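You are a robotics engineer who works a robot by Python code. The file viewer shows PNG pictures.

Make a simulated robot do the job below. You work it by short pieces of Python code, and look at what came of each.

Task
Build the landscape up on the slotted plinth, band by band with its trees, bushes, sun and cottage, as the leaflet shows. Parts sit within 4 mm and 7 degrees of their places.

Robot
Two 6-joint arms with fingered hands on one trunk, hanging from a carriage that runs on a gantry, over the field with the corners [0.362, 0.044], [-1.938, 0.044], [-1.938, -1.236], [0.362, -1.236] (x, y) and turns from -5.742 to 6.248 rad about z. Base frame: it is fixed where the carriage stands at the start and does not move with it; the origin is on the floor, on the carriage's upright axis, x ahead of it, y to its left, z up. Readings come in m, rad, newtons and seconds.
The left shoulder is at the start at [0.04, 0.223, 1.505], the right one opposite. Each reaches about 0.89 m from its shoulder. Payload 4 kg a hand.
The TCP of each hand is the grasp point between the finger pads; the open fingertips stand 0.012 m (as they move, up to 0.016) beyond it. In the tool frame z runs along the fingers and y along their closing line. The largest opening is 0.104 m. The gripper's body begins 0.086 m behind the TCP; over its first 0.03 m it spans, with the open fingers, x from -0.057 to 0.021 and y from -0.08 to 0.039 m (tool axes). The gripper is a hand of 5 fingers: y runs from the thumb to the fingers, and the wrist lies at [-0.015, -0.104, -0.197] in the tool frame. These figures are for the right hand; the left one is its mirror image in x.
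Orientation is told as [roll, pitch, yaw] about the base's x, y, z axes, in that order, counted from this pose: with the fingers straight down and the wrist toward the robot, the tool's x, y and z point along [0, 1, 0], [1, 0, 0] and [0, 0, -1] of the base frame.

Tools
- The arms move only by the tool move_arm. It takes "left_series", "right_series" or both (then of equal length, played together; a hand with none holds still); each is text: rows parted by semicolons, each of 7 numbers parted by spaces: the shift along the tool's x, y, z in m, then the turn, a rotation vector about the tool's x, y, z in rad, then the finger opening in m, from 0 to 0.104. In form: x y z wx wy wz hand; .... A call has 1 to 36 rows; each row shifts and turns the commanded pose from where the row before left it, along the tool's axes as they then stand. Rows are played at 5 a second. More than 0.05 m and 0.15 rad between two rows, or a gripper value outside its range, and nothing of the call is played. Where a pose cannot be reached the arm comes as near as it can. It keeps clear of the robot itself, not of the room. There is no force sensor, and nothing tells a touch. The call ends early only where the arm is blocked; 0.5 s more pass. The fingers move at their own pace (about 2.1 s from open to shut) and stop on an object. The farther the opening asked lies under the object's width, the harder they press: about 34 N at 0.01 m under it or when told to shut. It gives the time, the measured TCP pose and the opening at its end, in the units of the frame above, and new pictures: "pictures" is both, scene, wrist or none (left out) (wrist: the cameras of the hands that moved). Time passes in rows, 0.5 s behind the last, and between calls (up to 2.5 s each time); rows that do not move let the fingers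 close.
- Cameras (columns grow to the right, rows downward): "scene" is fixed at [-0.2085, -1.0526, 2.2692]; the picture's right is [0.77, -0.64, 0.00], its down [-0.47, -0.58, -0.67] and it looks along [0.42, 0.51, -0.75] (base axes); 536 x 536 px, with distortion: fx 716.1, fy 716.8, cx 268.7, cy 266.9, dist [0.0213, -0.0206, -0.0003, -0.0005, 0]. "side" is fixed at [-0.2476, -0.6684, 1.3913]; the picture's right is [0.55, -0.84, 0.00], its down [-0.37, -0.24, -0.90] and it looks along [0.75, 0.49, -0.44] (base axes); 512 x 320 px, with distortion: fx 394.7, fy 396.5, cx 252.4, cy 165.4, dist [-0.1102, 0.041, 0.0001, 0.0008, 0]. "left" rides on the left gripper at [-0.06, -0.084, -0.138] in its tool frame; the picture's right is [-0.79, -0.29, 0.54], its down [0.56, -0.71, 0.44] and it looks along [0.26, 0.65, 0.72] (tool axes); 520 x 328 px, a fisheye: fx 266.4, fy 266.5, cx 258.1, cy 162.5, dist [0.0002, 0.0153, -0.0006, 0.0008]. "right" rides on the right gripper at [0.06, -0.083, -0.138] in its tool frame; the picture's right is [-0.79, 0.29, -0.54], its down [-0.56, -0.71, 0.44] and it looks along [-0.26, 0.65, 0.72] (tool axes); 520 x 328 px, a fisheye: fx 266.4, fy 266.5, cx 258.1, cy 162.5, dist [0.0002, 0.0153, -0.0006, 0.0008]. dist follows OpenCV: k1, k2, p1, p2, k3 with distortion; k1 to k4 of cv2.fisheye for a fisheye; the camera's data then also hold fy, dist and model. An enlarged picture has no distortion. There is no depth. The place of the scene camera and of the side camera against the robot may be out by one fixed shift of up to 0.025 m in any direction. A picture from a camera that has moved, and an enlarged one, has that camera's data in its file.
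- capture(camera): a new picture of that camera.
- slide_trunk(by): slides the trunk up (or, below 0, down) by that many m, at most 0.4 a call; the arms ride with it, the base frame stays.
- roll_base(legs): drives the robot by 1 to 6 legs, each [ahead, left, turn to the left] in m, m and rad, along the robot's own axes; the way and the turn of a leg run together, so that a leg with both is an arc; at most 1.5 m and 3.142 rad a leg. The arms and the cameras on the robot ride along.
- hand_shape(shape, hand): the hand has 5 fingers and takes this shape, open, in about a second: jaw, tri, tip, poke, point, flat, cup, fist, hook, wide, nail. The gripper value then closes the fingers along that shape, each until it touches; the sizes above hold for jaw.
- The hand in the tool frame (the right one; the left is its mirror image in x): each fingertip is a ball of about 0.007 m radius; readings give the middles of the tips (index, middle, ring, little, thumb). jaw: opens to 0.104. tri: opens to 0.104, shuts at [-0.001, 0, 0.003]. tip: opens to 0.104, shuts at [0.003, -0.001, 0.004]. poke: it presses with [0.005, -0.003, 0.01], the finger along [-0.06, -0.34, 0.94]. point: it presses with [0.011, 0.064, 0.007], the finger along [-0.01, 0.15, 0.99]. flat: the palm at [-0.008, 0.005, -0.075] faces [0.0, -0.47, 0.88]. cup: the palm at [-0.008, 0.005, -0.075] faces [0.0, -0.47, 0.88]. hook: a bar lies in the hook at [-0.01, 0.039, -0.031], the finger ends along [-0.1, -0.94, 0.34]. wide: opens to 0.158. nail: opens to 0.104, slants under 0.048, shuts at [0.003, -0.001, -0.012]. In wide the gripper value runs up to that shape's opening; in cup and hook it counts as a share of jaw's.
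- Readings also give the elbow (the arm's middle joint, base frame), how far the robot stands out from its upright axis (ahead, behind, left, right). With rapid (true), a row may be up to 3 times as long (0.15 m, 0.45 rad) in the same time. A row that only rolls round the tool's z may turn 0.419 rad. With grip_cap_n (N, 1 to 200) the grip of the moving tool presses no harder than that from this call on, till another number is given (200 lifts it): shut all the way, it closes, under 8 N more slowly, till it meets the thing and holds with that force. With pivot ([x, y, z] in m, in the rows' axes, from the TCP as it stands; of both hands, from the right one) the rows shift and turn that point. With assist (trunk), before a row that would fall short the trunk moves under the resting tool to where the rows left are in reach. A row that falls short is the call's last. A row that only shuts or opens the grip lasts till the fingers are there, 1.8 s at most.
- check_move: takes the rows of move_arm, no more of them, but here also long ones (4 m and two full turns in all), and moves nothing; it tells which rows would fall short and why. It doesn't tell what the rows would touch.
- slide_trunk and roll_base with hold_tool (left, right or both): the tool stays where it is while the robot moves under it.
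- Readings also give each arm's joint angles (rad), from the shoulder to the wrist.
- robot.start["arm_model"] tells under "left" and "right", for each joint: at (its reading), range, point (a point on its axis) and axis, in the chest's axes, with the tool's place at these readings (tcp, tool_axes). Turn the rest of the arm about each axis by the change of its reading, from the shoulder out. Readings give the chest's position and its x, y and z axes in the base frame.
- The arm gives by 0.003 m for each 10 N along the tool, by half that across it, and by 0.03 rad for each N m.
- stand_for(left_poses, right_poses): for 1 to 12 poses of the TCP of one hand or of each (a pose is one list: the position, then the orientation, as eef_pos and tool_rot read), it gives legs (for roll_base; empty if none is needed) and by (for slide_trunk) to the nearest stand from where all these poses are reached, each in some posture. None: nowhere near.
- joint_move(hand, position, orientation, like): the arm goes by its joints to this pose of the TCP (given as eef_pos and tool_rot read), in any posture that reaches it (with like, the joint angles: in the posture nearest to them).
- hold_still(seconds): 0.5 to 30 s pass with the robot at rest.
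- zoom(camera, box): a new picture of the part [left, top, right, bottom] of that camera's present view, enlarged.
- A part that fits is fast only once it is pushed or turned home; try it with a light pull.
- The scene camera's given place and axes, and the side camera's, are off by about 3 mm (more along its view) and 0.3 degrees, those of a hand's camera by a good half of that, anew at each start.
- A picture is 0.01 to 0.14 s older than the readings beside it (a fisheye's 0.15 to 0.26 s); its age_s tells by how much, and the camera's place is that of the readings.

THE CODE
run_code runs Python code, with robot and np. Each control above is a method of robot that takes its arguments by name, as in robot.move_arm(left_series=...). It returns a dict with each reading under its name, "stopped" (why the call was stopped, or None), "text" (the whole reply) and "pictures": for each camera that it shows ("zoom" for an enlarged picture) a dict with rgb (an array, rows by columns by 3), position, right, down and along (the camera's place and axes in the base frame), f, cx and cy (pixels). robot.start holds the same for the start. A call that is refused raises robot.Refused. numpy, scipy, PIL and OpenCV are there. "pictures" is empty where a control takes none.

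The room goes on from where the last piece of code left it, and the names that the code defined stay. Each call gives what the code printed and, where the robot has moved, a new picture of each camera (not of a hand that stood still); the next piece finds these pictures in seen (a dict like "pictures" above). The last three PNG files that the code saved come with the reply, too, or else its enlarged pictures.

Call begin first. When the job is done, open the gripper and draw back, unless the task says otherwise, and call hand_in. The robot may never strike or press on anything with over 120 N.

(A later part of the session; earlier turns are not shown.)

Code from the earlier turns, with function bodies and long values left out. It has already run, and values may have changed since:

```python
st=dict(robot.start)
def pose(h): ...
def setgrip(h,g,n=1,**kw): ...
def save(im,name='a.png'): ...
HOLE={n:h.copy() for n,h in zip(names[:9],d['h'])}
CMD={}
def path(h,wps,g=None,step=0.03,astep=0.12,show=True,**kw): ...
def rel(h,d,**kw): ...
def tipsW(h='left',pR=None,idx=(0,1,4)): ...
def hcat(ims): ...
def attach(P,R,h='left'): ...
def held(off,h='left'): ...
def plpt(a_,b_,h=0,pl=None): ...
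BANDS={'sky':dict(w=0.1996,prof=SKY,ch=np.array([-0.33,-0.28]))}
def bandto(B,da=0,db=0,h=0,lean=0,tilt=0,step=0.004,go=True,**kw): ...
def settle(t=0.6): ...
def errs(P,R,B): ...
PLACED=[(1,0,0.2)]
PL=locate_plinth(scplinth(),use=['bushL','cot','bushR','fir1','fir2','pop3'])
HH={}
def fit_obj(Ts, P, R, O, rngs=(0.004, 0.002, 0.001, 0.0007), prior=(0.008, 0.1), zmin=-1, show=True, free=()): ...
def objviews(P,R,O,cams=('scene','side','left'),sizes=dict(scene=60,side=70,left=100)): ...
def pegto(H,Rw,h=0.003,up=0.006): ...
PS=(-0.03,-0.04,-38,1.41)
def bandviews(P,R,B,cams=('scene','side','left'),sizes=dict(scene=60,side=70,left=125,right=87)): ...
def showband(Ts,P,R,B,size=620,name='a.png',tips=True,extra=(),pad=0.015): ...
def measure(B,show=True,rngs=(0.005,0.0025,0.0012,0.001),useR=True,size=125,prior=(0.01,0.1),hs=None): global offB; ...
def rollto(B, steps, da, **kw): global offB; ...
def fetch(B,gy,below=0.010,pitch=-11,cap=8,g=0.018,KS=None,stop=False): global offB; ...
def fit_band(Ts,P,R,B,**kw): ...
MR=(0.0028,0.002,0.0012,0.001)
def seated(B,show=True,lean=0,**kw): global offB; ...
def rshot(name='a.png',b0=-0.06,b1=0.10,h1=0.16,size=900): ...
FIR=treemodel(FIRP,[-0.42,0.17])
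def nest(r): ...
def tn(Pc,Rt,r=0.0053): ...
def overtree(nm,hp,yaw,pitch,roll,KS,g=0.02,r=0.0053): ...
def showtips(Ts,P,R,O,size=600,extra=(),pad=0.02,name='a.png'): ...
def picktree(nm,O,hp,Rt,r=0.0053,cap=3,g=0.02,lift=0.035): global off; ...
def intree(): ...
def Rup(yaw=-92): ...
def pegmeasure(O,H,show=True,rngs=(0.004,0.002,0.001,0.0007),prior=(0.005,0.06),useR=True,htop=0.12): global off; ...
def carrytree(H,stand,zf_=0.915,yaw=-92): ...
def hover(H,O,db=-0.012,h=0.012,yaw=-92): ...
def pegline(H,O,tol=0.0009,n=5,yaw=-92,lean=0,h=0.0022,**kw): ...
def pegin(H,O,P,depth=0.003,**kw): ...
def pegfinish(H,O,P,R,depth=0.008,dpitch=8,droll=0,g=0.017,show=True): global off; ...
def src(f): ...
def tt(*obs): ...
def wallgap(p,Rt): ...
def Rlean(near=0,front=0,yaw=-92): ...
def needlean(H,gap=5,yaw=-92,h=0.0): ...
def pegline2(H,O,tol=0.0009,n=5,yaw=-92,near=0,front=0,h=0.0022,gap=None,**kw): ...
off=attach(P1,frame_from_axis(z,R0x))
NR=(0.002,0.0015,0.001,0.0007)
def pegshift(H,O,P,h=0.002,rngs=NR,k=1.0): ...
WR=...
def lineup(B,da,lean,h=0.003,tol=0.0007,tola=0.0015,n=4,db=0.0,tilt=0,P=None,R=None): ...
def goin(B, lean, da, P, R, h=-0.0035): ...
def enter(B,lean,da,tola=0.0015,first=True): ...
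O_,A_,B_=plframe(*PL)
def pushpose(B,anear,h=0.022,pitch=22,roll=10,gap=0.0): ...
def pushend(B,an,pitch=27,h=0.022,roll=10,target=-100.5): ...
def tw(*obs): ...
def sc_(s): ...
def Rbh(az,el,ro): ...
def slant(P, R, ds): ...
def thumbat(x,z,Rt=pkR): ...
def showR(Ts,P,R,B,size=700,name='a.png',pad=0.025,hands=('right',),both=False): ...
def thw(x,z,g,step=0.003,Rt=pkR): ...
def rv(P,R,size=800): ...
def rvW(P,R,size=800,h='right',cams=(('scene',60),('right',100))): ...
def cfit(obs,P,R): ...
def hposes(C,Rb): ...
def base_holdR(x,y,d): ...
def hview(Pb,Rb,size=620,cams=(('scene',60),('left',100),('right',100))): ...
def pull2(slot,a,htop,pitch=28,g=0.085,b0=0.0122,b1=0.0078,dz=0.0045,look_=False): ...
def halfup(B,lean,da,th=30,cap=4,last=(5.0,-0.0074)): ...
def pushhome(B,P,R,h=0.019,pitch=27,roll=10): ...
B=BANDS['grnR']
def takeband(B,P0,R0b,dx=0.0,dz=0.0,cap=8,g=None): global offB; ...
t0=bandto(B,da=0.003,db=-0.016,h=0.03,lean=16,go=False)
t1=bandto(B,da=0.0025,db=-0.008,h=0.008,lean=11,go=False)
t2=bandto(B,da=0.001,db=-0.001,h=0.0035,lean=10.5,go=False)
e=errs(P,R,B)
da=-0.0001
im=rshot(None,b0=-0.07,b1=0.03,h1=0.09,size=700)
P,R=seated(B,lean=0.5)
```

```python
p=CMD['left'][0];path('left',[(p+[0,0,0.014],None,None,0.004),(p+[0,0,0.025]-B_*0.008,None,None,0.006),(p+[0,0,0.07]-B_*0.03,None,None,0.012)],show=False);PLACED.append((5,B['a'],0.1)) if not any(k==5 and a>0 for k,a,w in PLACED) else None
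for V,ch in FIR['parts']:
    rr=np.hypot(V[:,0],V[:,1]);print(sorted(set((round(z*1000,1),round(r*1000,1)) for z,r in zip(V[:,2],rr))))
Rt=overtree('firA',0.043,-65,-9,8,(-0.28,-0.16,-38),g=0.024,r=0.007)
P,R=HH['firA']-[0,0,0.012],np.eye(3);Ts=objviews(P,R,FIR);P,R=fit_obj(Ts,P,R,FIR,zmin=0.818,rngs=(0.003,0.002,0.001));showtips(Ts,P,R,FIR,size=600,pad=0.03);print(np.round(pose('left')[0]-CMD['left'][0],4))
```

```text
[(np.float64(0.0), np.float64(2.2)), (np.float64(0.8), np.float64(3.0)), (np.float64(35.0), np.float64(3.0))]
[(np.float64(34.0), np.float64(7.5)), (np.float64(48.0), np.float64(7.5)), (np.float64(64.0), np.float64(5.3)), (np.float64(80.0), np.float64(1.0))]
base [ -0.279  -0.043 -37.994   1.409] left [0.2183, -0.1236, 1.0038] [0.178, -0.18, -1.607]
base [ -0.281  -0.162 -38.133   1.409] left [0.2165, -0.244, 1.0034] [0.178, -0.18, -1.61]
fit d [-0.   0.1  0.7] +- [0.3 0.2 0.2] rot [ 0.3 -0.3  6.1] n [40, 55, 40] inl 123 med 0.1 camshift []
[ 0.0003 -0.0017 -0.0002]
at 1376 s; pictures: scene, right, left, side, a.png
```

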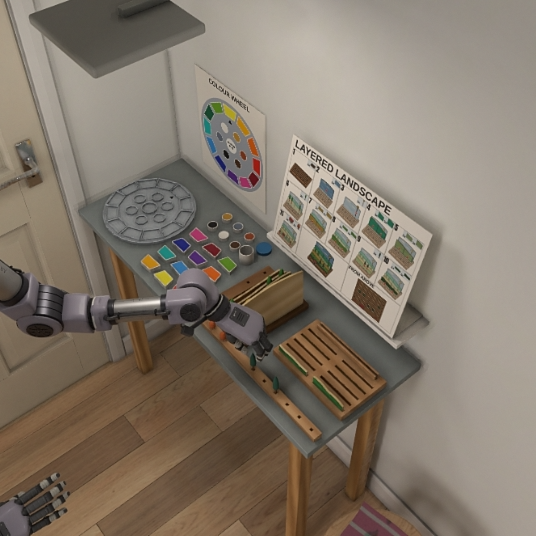

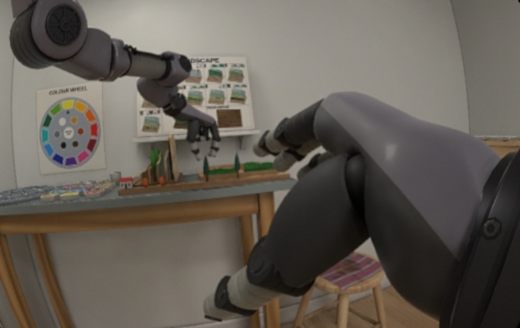

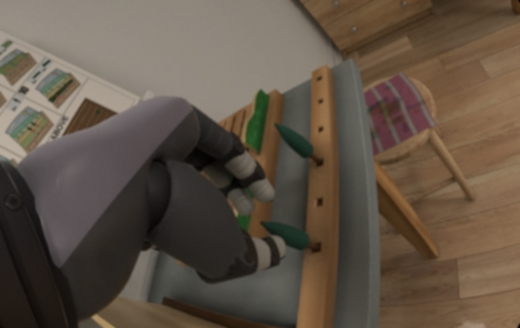

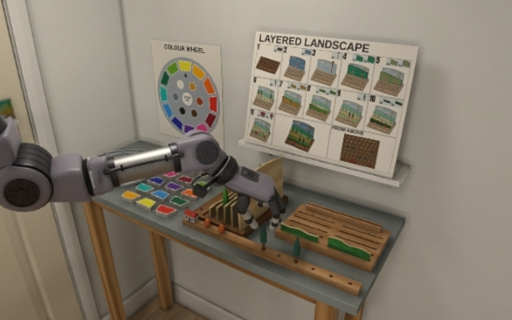

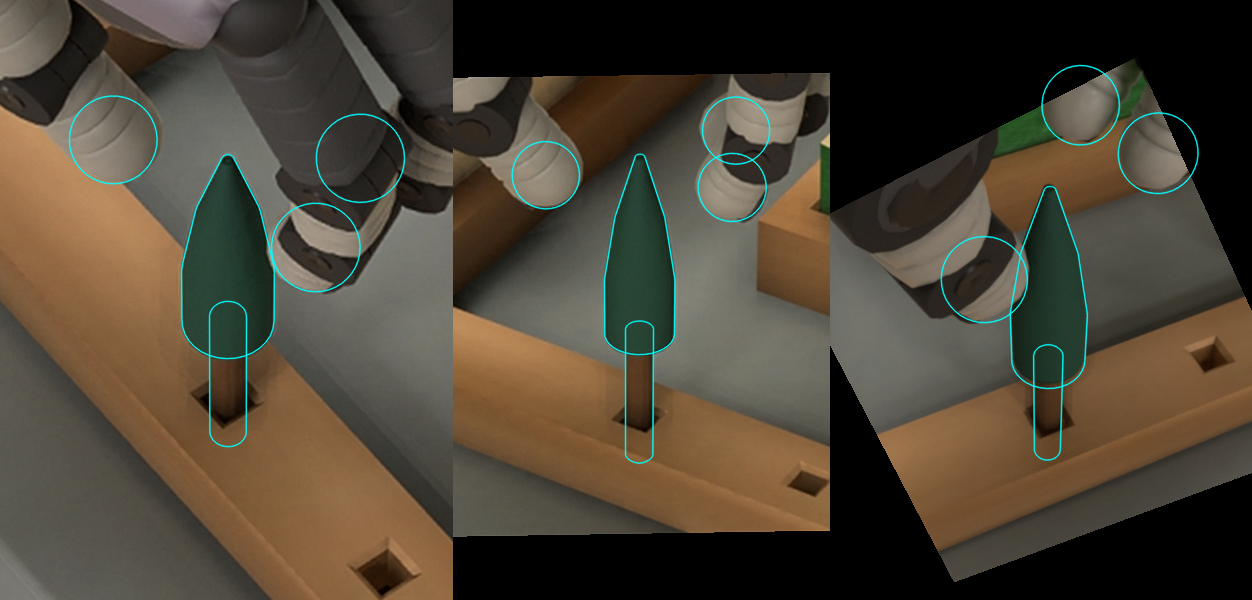

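```python
P,R=picktree('firA',FIR,0.043,Rt,r=0.0066,cap=5,g=0.024)
assert st['left_opening']>0.004
Hf=plpt(*HOLE['fir1']);print(Hf);carrytree(Hf,PS);print(st['left_opening'])
P,R=held(off);Ts=objviews(P,R,FIR);P,R=fit_obj(Ts,P,R,FIR,rngs=(0.008,0.005,0.003,0.002,0.001,0.0007));off=attach(P,R);print(intree());showtips(Ts,P,R,FIR,size=600,name='b.png')
```

```text
err [-0.8  0.   0.3]
0.0047 [[-0.0059, 0.0071, 0.0048], [0.0102, 0.0101, 0.004], [-0.0005, -0.0124, 0.0032]]
fit d [ 1.7 -0.3  0. ] +- [0.2 0.2 0.4] rot [-3.6 -2.  -5.7] n [32, 57, 35] inl 117 med 0.12 camshift [[-0.1, -0.5, 0.4]]
pinch in tree mm [-0.5 -1.8 55.8] axis in tool [7.8 5.1] [[-0.0059, 0.0071, 0.0048], [0.0102, 0.0101, 0.004], [-0.0005, -0.0124, 0.0032]]
[ 0.4868 -0.1079  0.8209]
base [ -0.283   0.007 -38.353   1.41 ] left [0.3545, -0.1233, 0.9734] [0.138, -0.083, -1.612]
base [ -0.029  -0.042 -38.002   1.409] left [0.4663, -0.1114, 0.9435] [0.138, -0.09, -1.608]
0.003
fit d [ 6.1 -1.7  1.2] +- [0.1 0.2 0.2] rot [-1.3 -5.   2.9] n [22, 43, 32] inl 90 med 0.14 camshift []
pinch in tree mm [-2.  -1.9 55. ] axis in tool [2.8 4.1]
at 1399 s; pictures: scene, right, left, side, a.png, b.png
```

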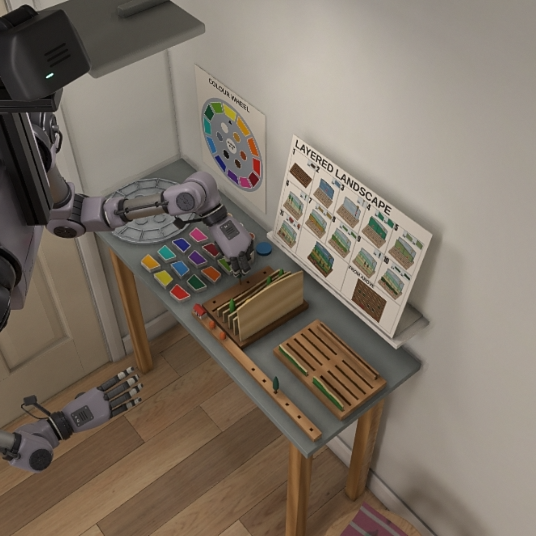

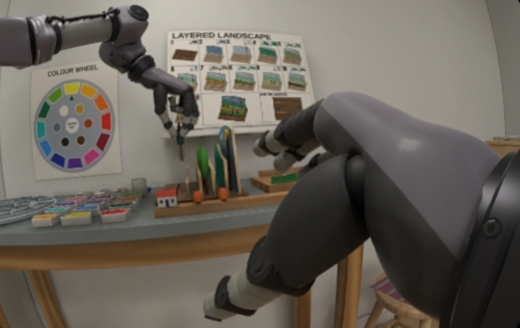

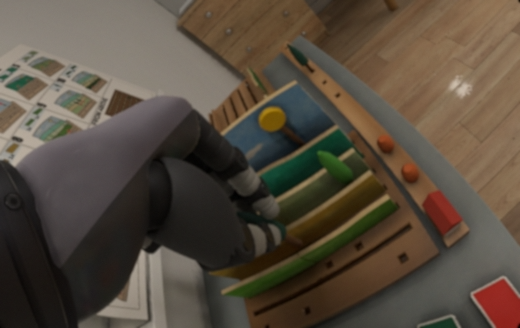

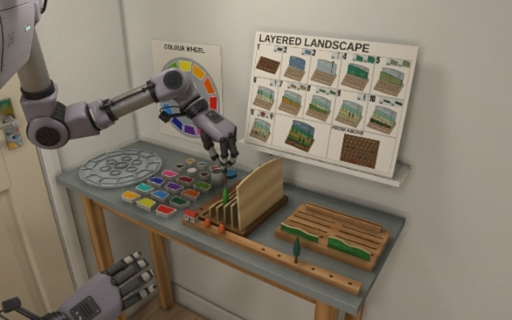

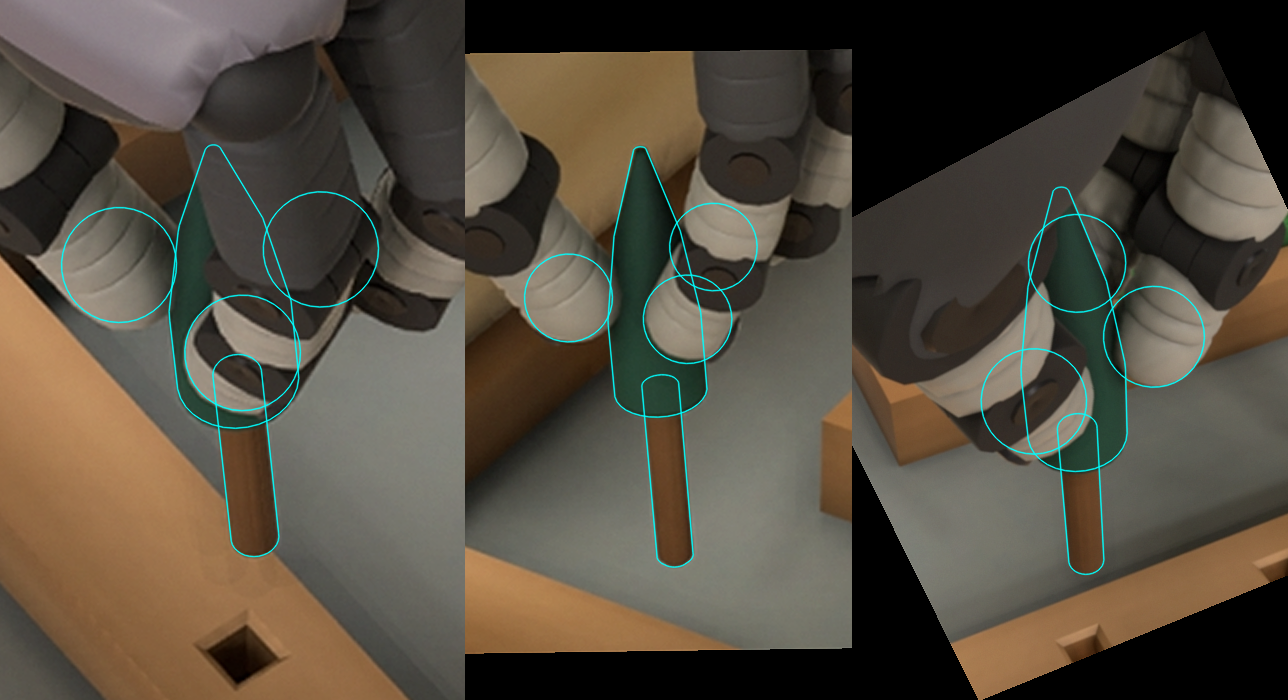

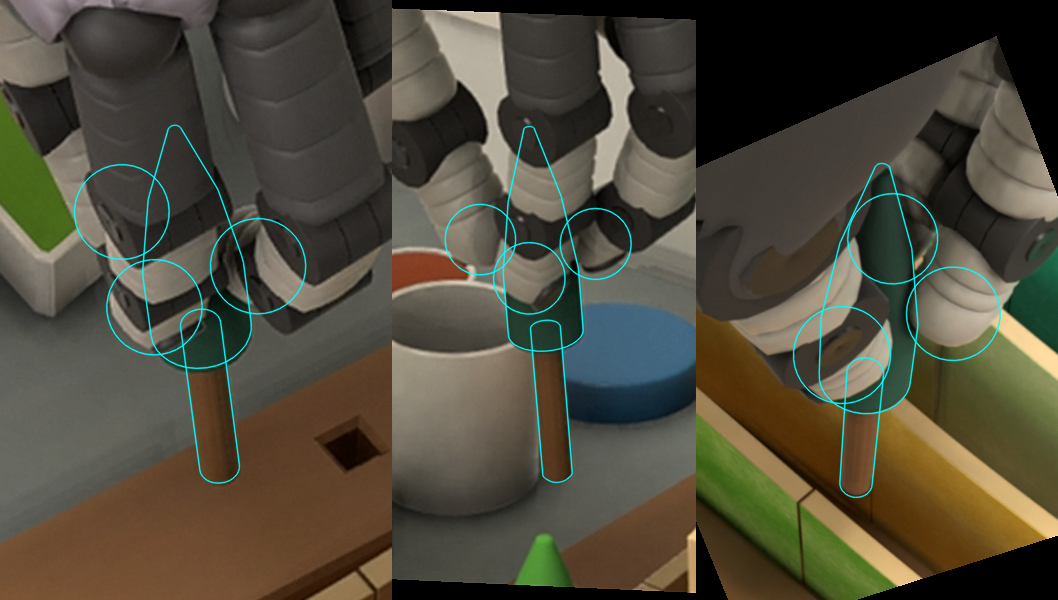

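```python
P,R=hover(Hf,FIR,db=-0.008,h=0.010);print(st['left_opening'])
P,R,e=pegline2(Hf,FIR,n=3);print(e)
```

```text
fit d [-0.3  1.3 -1.2] +- [0.2 0.1 0.3] rot [ 1.7 -0.4  1.6] n [35, 65] inl 85 med 0.15 camshift []
  foot-hole mm [ 0.3 -9.3  8.8] lean (near, back) deg [0.4 1.7] pinch in tree mm [-1.6 -1.1 56.3] axis in tool [2.4 5.8]
0.0041
fit d [-0.5  0.6  0.3] +- [0.2 0.1 0.2] rot [-0.2 -0.1 -4. ] n [34, 68] inl 97 med 0.1 camshift []
  foot-hole mm [ 0.5 -0.5  2.5] lean (near, back) deg [ 0.1 -0.2] pinch in tree mm [-0.6 -1.6 56. ] axis in tool [2.2 5.6]
   gap (np.float64(66.9), 0) open 0.0043
0.00071369766251881
at 1407 s; pictures: scene, left, side, a.png
```

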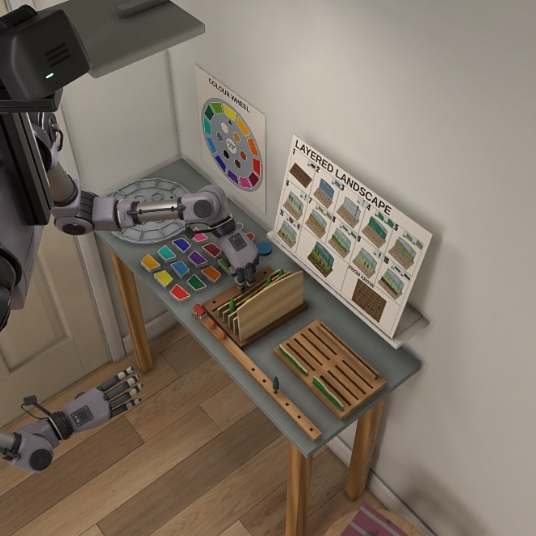

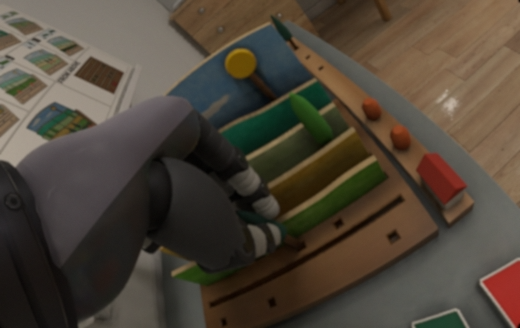

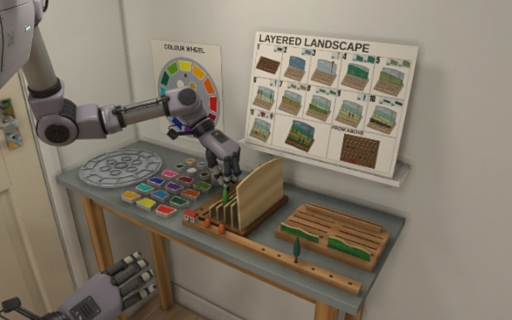

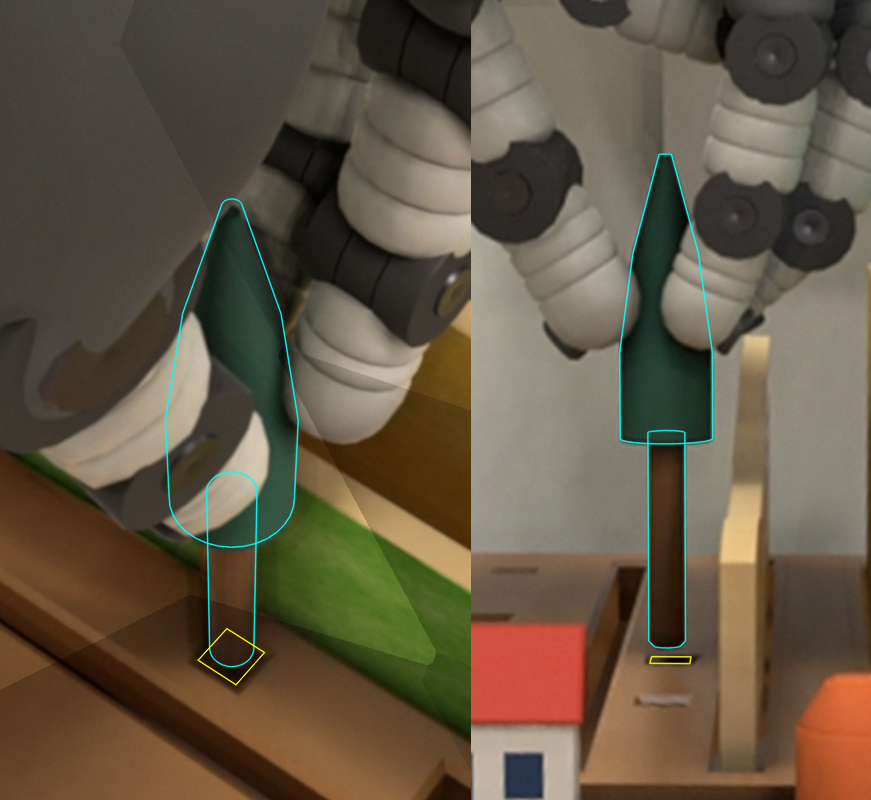

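```python
P,R=pegin(Hf,FIR,P,0.0035)
assert P[2]-Hf[2]<-0.002 and np.linalg.norm((P-Hf)[:2])<0.0015
P,R=pegfinish(Hf,FIR,P,R,depth=0.009,dpitch=5,droll=0,g=0.018)
```

```text
fit d [ 0.5 -0.6 -0.9] +- [0.3 0.2 0.3] rot [-0.6 -0.1  0.4] n [30, 60] inl 63 med 0.13 camshift []
  foot-hole mm [-0.3  0.3 -4.4] lean (near, back) deg [ 0.3 -0.8] pinch in tree mm [-1.  -1.7 57. ] axis in tool [2.1 5. ]
fit d [ 0.6 -1.  -0.7] +- [0.3 0.2 0.3] rot [-1.4  0.8 -0. ] n [32, 50] inl 63 med 0.11 camshift []
  foot-hole mm [-0.6  1.  -9.7] lean (near, back) deg [-0.7 -1.4] pinch in tree mm [-1.7 -2.7 57.5] axis in tool [3.1 9.4]
fit d [ 0.3 -0.5 -0.5] +- [0.3 0.2 0.2] rot [-0.2 -0.2  0.1] n [41, 61] inl 89 med 0.09 camshift []
  foot-hole mm [ -0.4   0.5 -12.5] lean (near, back) deg [ 0.2 -0.2] pinch in tree mm [  0.9  20.9 110. ] axis in tool [ 2.3 10.8]
at 1421 s; pictures: scene, left, side, a.png, b.png
```

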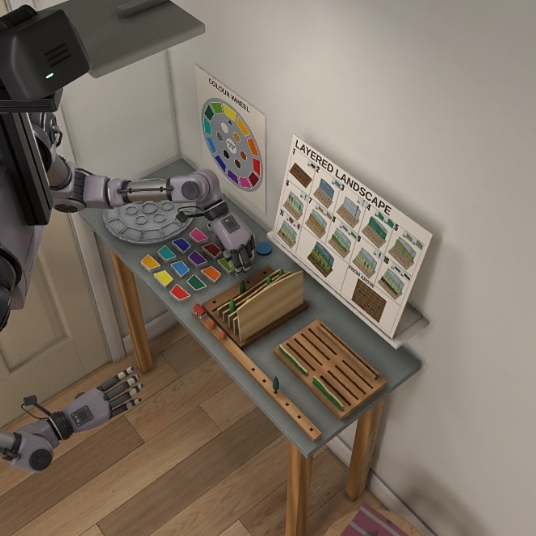

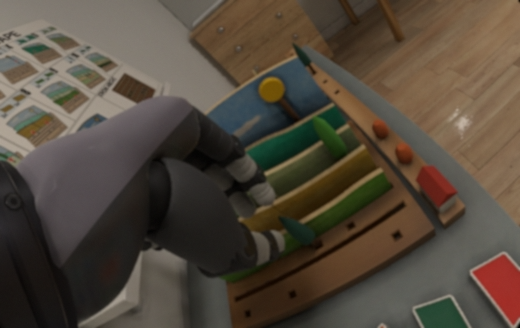

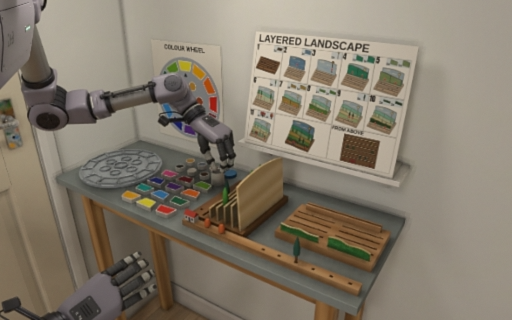

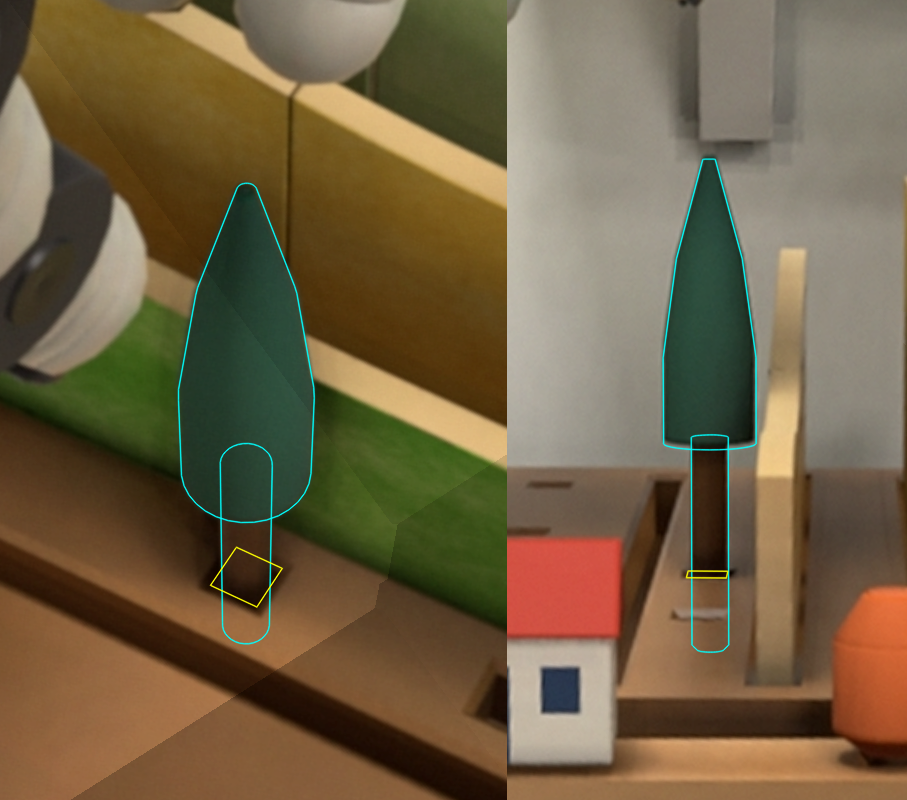

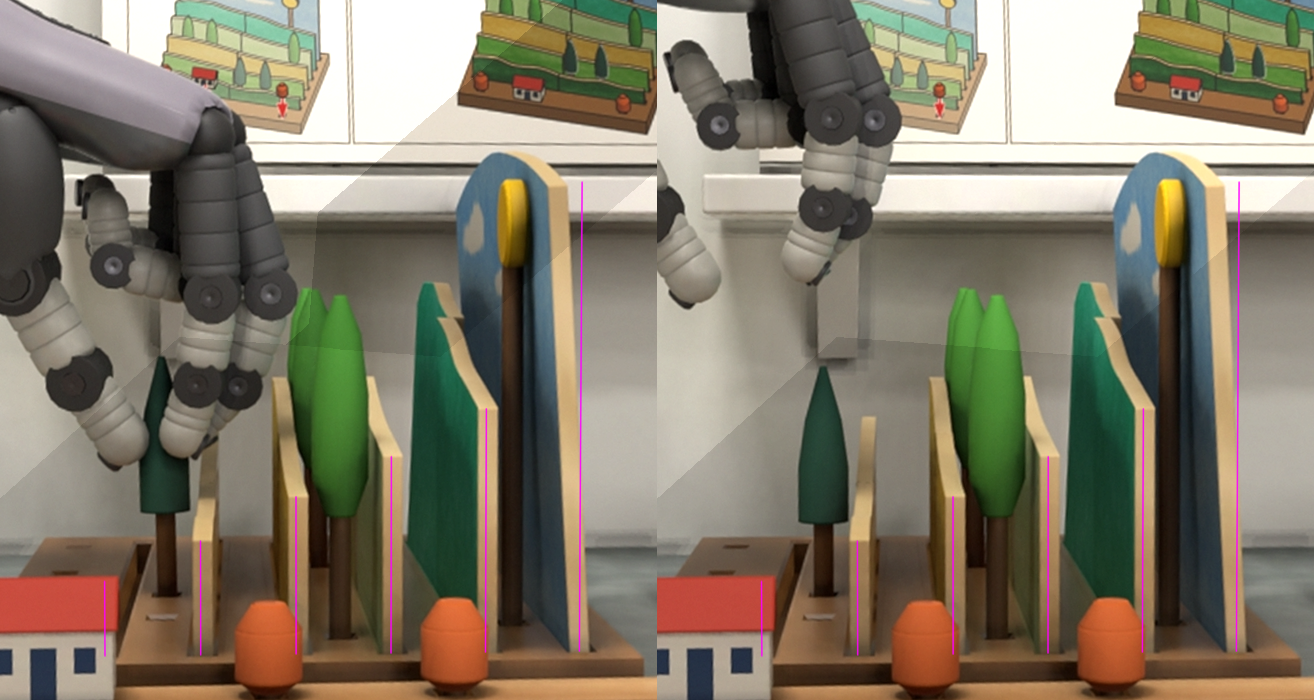

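```python
Rt=overtree('firB',0.043,-65,-9,8,(-0.28,-0.245,-38),g=0.024,r=0.007)
P,R=HH['firB']-[0,0,0.012],np.eye(3);Ts=objviews(P,R,FIR);P,R=fit_obj(Ts,P,R,FIR,zmin=0.818,rngs=(0.003,0.002,0.001));assert np.linalg.norm((P-HH['firB'])[:2])<0.002
P,R=picktree('firB',FIR,0.043,Rt,r=0.0066,cap=5,g=0.024)
assert st['left_opening']>0.003
Hf=plpt(*HOLE['fir2']);carrytree(Hf,PS);print(st['left_opening'])
P,R=held(off);Ts=objviews(P,R,FIR);P,R=fit_obj(Ts,P,R,FIR,rngs=(0.008,0.005,0.003,0.002,0.001,0.0007));off=attach(P,R);print(intree());showtips(Ts,P,R,FIR,size=600,name='b.png')
```

```text
base [ -0.277  -0.044 -37.786   1.409] left [0.2162, -0.1165, 1.002] [0.17, -0.172, -1.601]
base [ -0.279  -0.244 -37.888   1.411] left [0.2122, -0.3185, 1.0022] [0.168, -0.172, -1.605]
fit d [ 0.1 -0.2  0.2] +- [0.3 0.2 0.2] rot [ 0.  -0.3 -2.7] n [36, 55, 42] inl 126 med 0.13 camshift []
err [-0.1  1.4 -0.8]
0.0051 [[-0.0053, 0.0092, 0.0052], [0.0096, 0.0098, 0.0035], [-0.0006, -0.012, 0.0022]]
fit d [2.9 2.4 1.5] +- [0.2 0.2 0.4] rot [ 1.5 -2.4 -6.3] n [28, 53, 48] inl 120 med 0.16 camshift [[-0.7, -0.2, 0.5]]
pinch in tree mm [-0.8  1.2 52.6] axis in tool [5.1 9.2] [[-0.0053, 0.0092, 0.0052], [0.0096, 0.0098, 0.0035], [-0.0003, -0.0112, 0.0034]]
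base [ -0.281   0.006 -37.671   1.408] left [0.3581, -0.1145, 0.9713] [0.083, -0.16, -1.598]
base [ -0.028  -0.045 -38.186   1.41 ] left [0.4482, -0.1144, 0.9396] [0.092, -0.165, -1.607]
0.0047
fit d [-0.7 -2.9 -0.9] +- [0.1 0.1 0.2] rot [-4.   1.6 -9.2] n [23, 52, 31] inl 94 med 0.14 camshift []
pinch in tree mm [-1.3 -0.3 53.6] axis in tool [7.  5.3]
at 1454 s; pictures: scene, left, side, a.png, b.png
```

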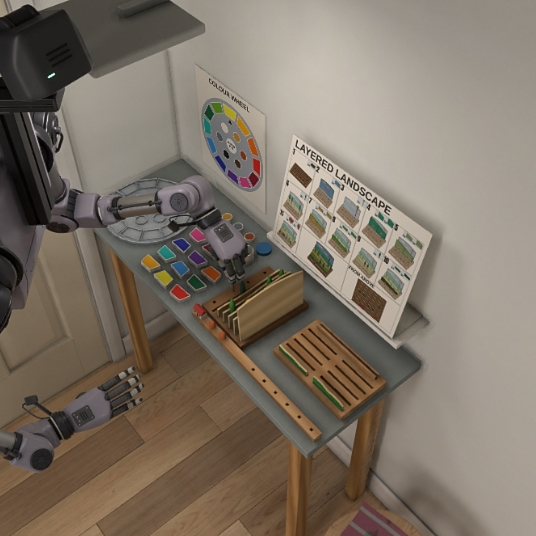

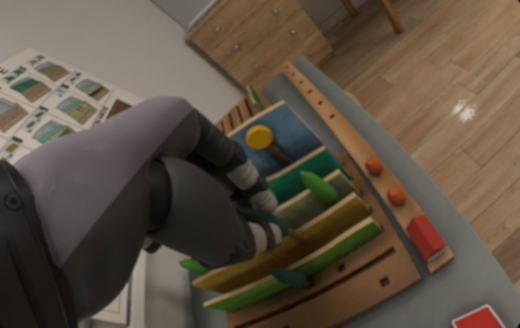

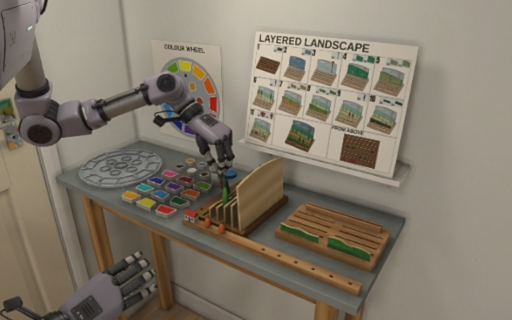

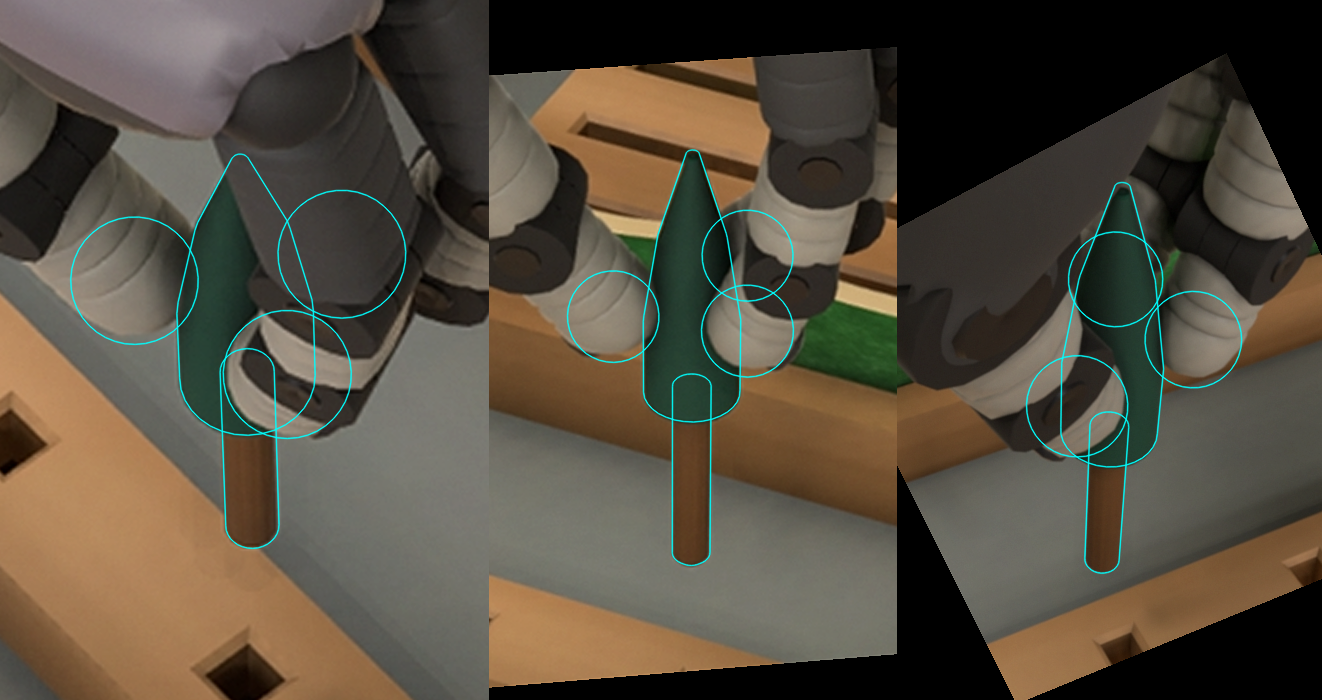

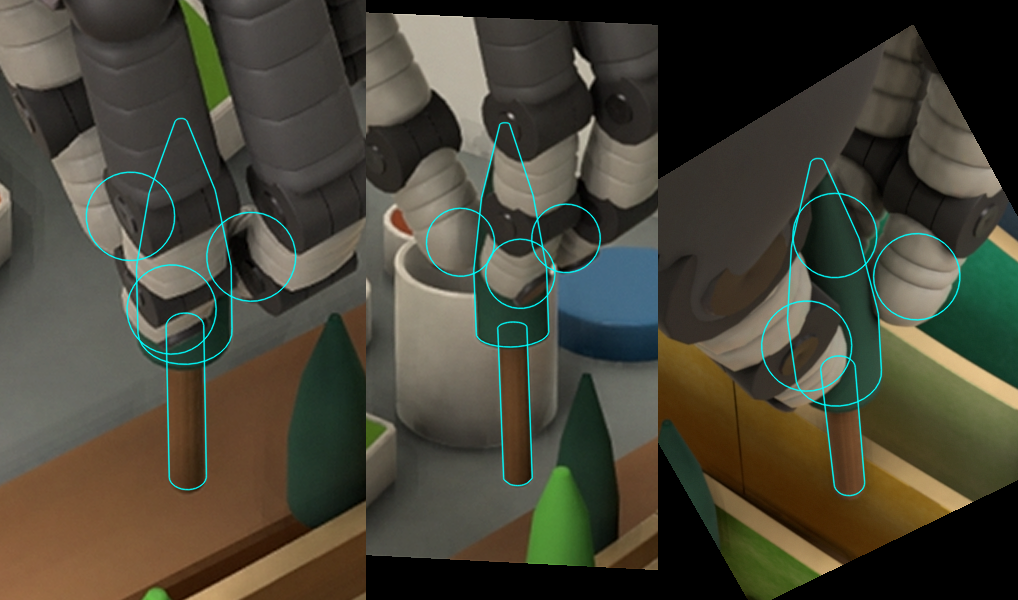

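```python
P,R=hover(Hf,FIR,db=-0.016,h=0.008);print(st['left_opening'])
pegto(Hf,Rlean(),h=0.0025,up=0.003);P,R=pegmeasure(FIR,Hf,rngs=NR,prior=(0.008,0.1));print(st['left_opening'])
```

```text
fit d [-0.2  0.1 -1.4] +- [0.2 0.2 0.3] rot [-0.1 -0.9 -0.3] n [35, 64] inl 88 med 0.16 camshift []
  foot-hole mm [  0.2 -16.1   6.6] lean (near, back) deg [ 0.9 -0. ] pinch in tree mm [-0.4  0.3 55.1] axis in tool [6.2 5.3]
0.0047
fit d [ 0.9 -0.   0.7] +- [0.3 0.1 0.3] rot [ 1.  -0.7 -2.2] n [42, 59] inl 89 med 0.08 camshift []
  foot-hole mm [-0.9 -0.   3.2] lean (near, back) deg [0.6 1. ] pinch in tree mm [-1.3  0.8 54.4] axis in tool [5.5 6.2]
0.0057
at 1462 s; pictures: scene, left, side, a.png
```

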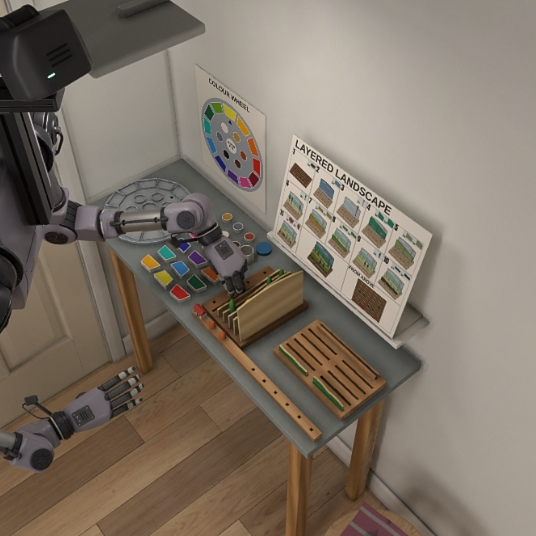

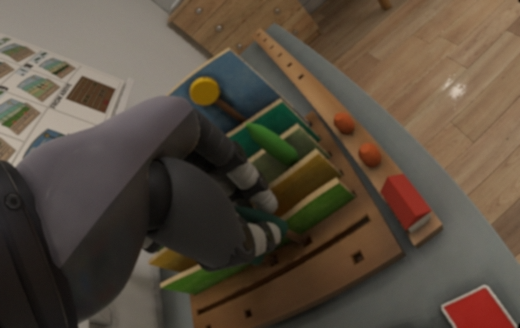

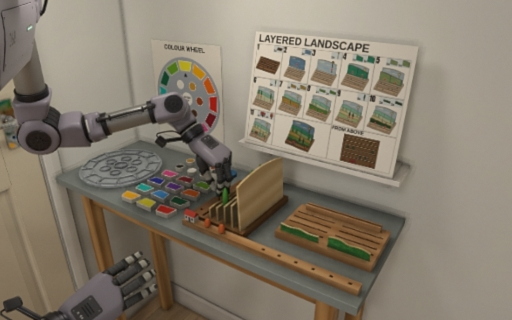

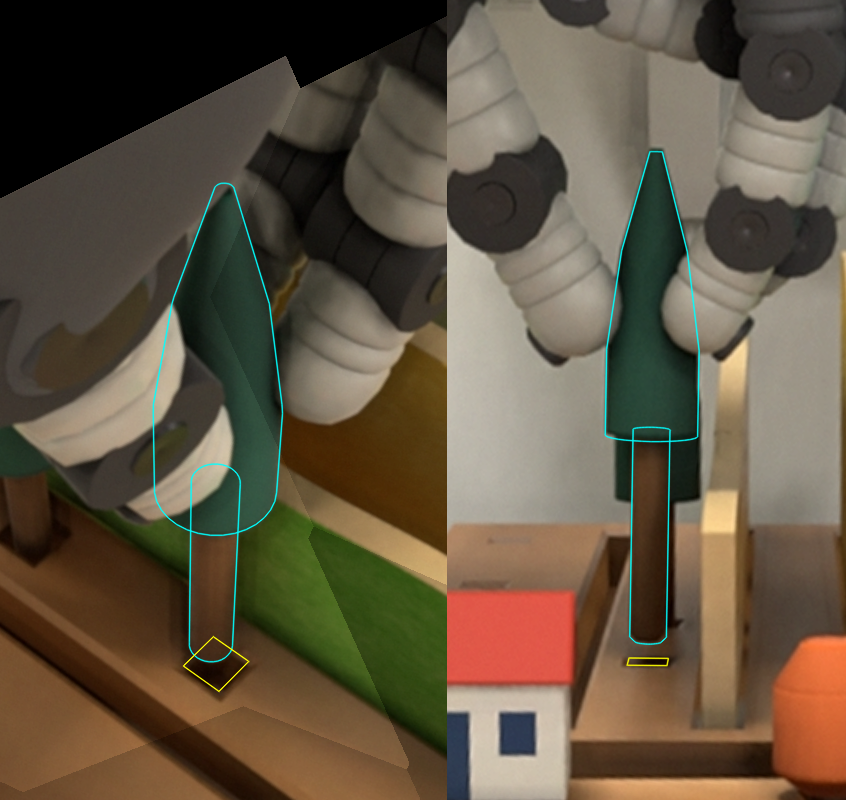

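```python
WR0=WR;WR=(0.002,0.002,0.002,0.0015,0.001,0.0007)
try:
    P,R=pegin(Hf,FIR,P,0.0035)
    assert P[2]-Hf[2]<-0.002 and np.linalg.norm((P-Hf)[:2])<0.0015
    P,R=pegfinish(Hf,FIR,P,R,depth=0.009,dpitch=6,droll=0,g=0.018)
finally: WR=WR0
```

```text
fit d [-0.1 -0.3 -0.5] +- [0.3 0.2 0.3] rot [-1.3 -0.2  0.3] n [35, 50] inl 69 med 0.1 camshift []
  foot-hole mm [-0.3  0.3 -4. ] lean (near, back) deg [ 0.9 -0.3] pinch in tree mm [-0.4  0.3 54.8] axis in tool [5.3 4.9]
fit d [ 0.9 -1.2 -0.1] +- [0.3 0.2 0.3] rot [-1.2 -0.6 -0.2] n [36, 47] inl 70 med 0.12 camshift []
  foot-hole mm [-1.   1.2 -9.2] lean (near, back) deg [ 0.6 -1.2] pinch in tree mm [-0.5  0.  54.9] axis in tool [ 5.5 10.1]
fit d [ 0.6 -0.5 -0.2] +- [0.3 0.2 0.3] rot [-0.4 -0.2  0.1] n [43, 42] inl 79 med 0.09 camshift []
  foot-hole mm [ -0.6   0.5 -12.2] lean (near, back) deg [ 0.2 -0.4] pinch in tree mm [  0.4  20.9 107.8] axis in tool [ 5.6 10.7]
at 1476 s; pictures: scene, left, side, a.png, b.png
```

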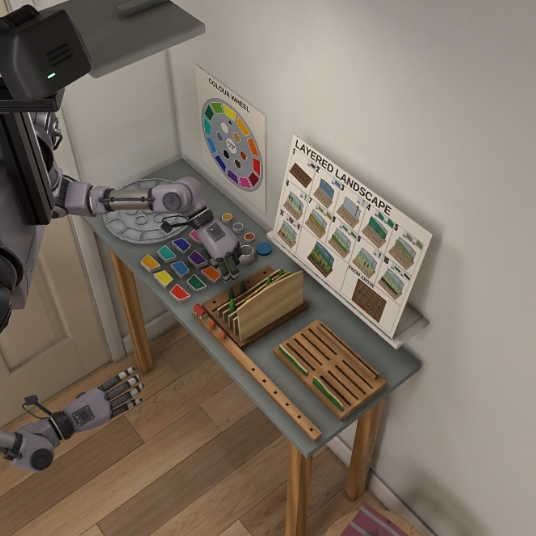

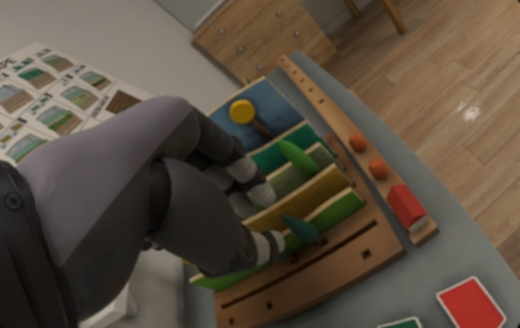

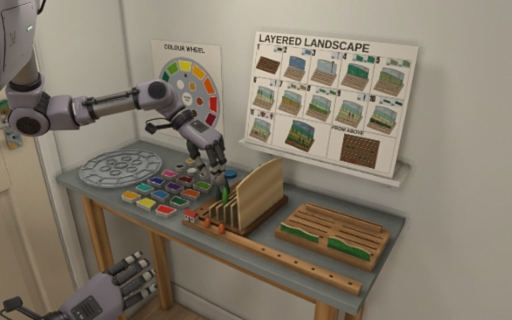

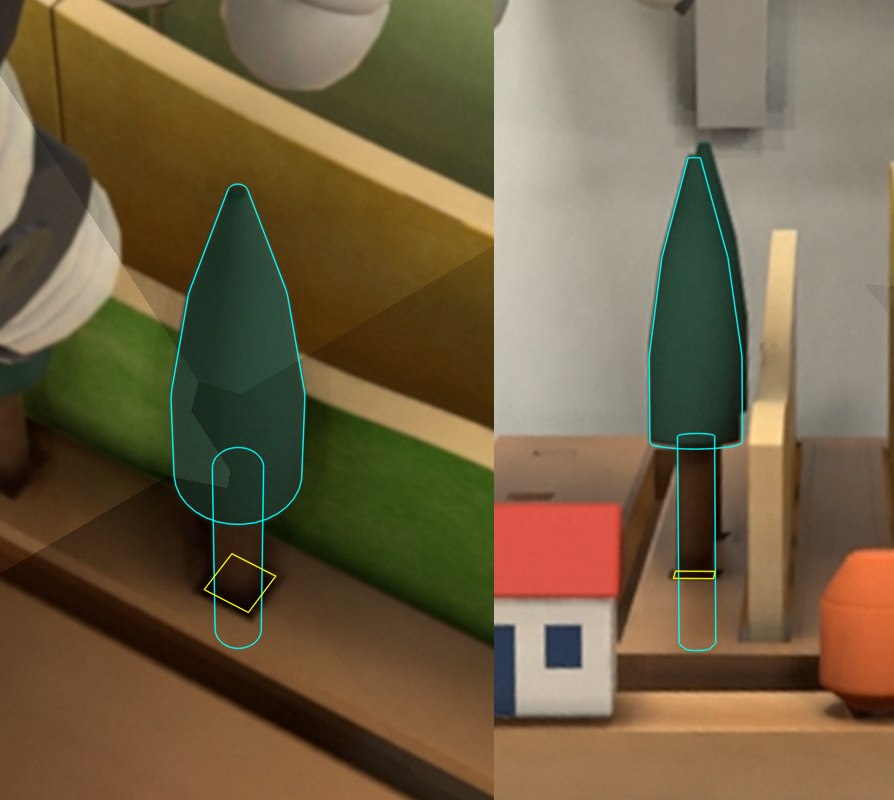

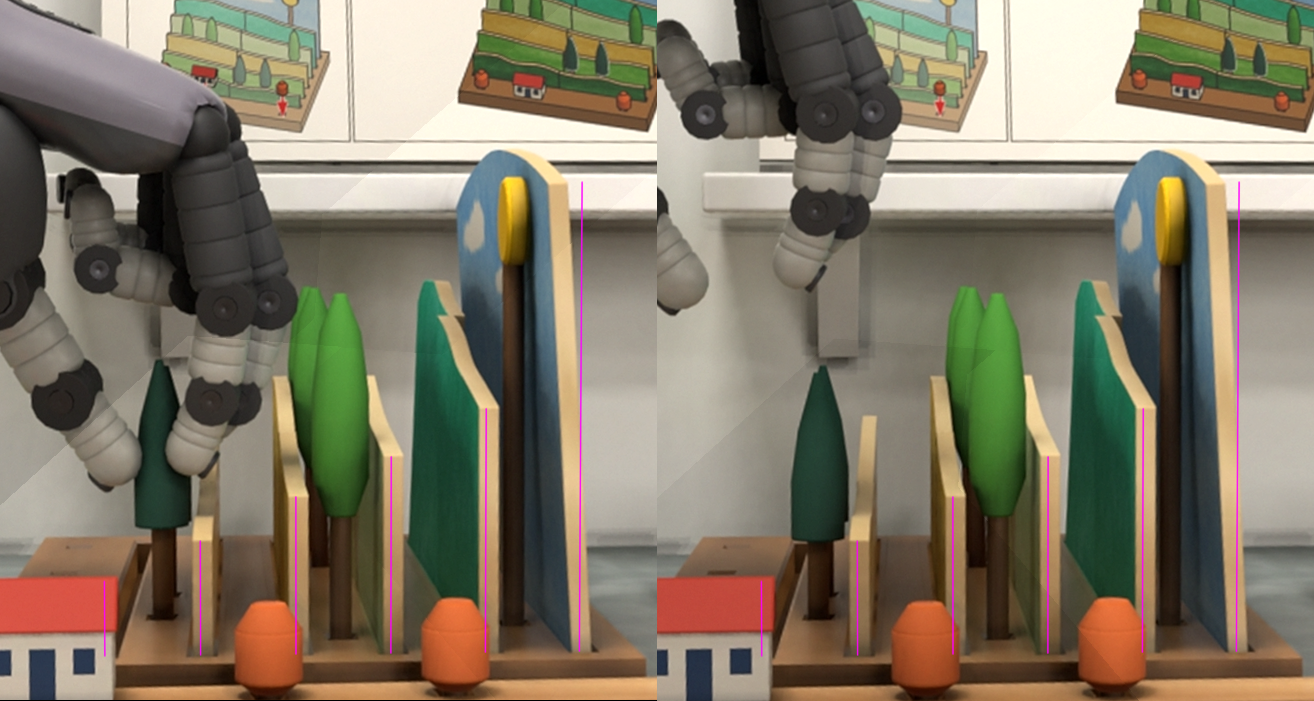

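```python
rel('right',[0,-0.02,0],show=False)
B=BANDS['drkL'];Cg=fetch(B,-0.018,below=0.0095,pitch=-5,g=0.014,stop=True);print(Cg,B['KS'],B['H'])
P,R=B['rack']+np.array([0.0003,0,-0.0132]),np.eye(3);Ts=bandviews(P,R,B);showband(Ts,P,R,B);print([np.round((t-P)@R*1000,1) for t in tipsW('left')]);P1,R1=fit_band(Ts,P,R,B,rngs=(0.0015,0.001,0.001),prior=(0.001,0.004))
```

```text
0.88 [0.088 0.542 0.    0.141] (-0.22, np.float64(-0.3274), -52, 1.41)
base [ -0.22   -0.041 -51.937   1.409] left [0.486, -0.1326, 1.004] [0.004, -0.213, -1.608]
base [ -0.226  -0.325 -52.223   1.41 ] left [0.4813, -0.4202, 1.004] [0.005, -0.214, -1.615]
err over band [ 0.2 -0.5 -1.9]
[ 0.4542 -0.4874  0.8368] (-0.22, np.float64(-0.3274), -52, 1.41) 0.027785427135678394
[array([ 13.7, -27.7,  47.7]), array([ 14.2, -10.7,  48.1]), array([-14.4, -20.3,  47. ])]
band fit d [-1.  -0.1 -0.4] rot [ 0.  -0.   0.1] n [10, 16, 11] of 34 inl 35 med 0.03
at 1494 s; pictures: scene, right, left, side, a.png
```

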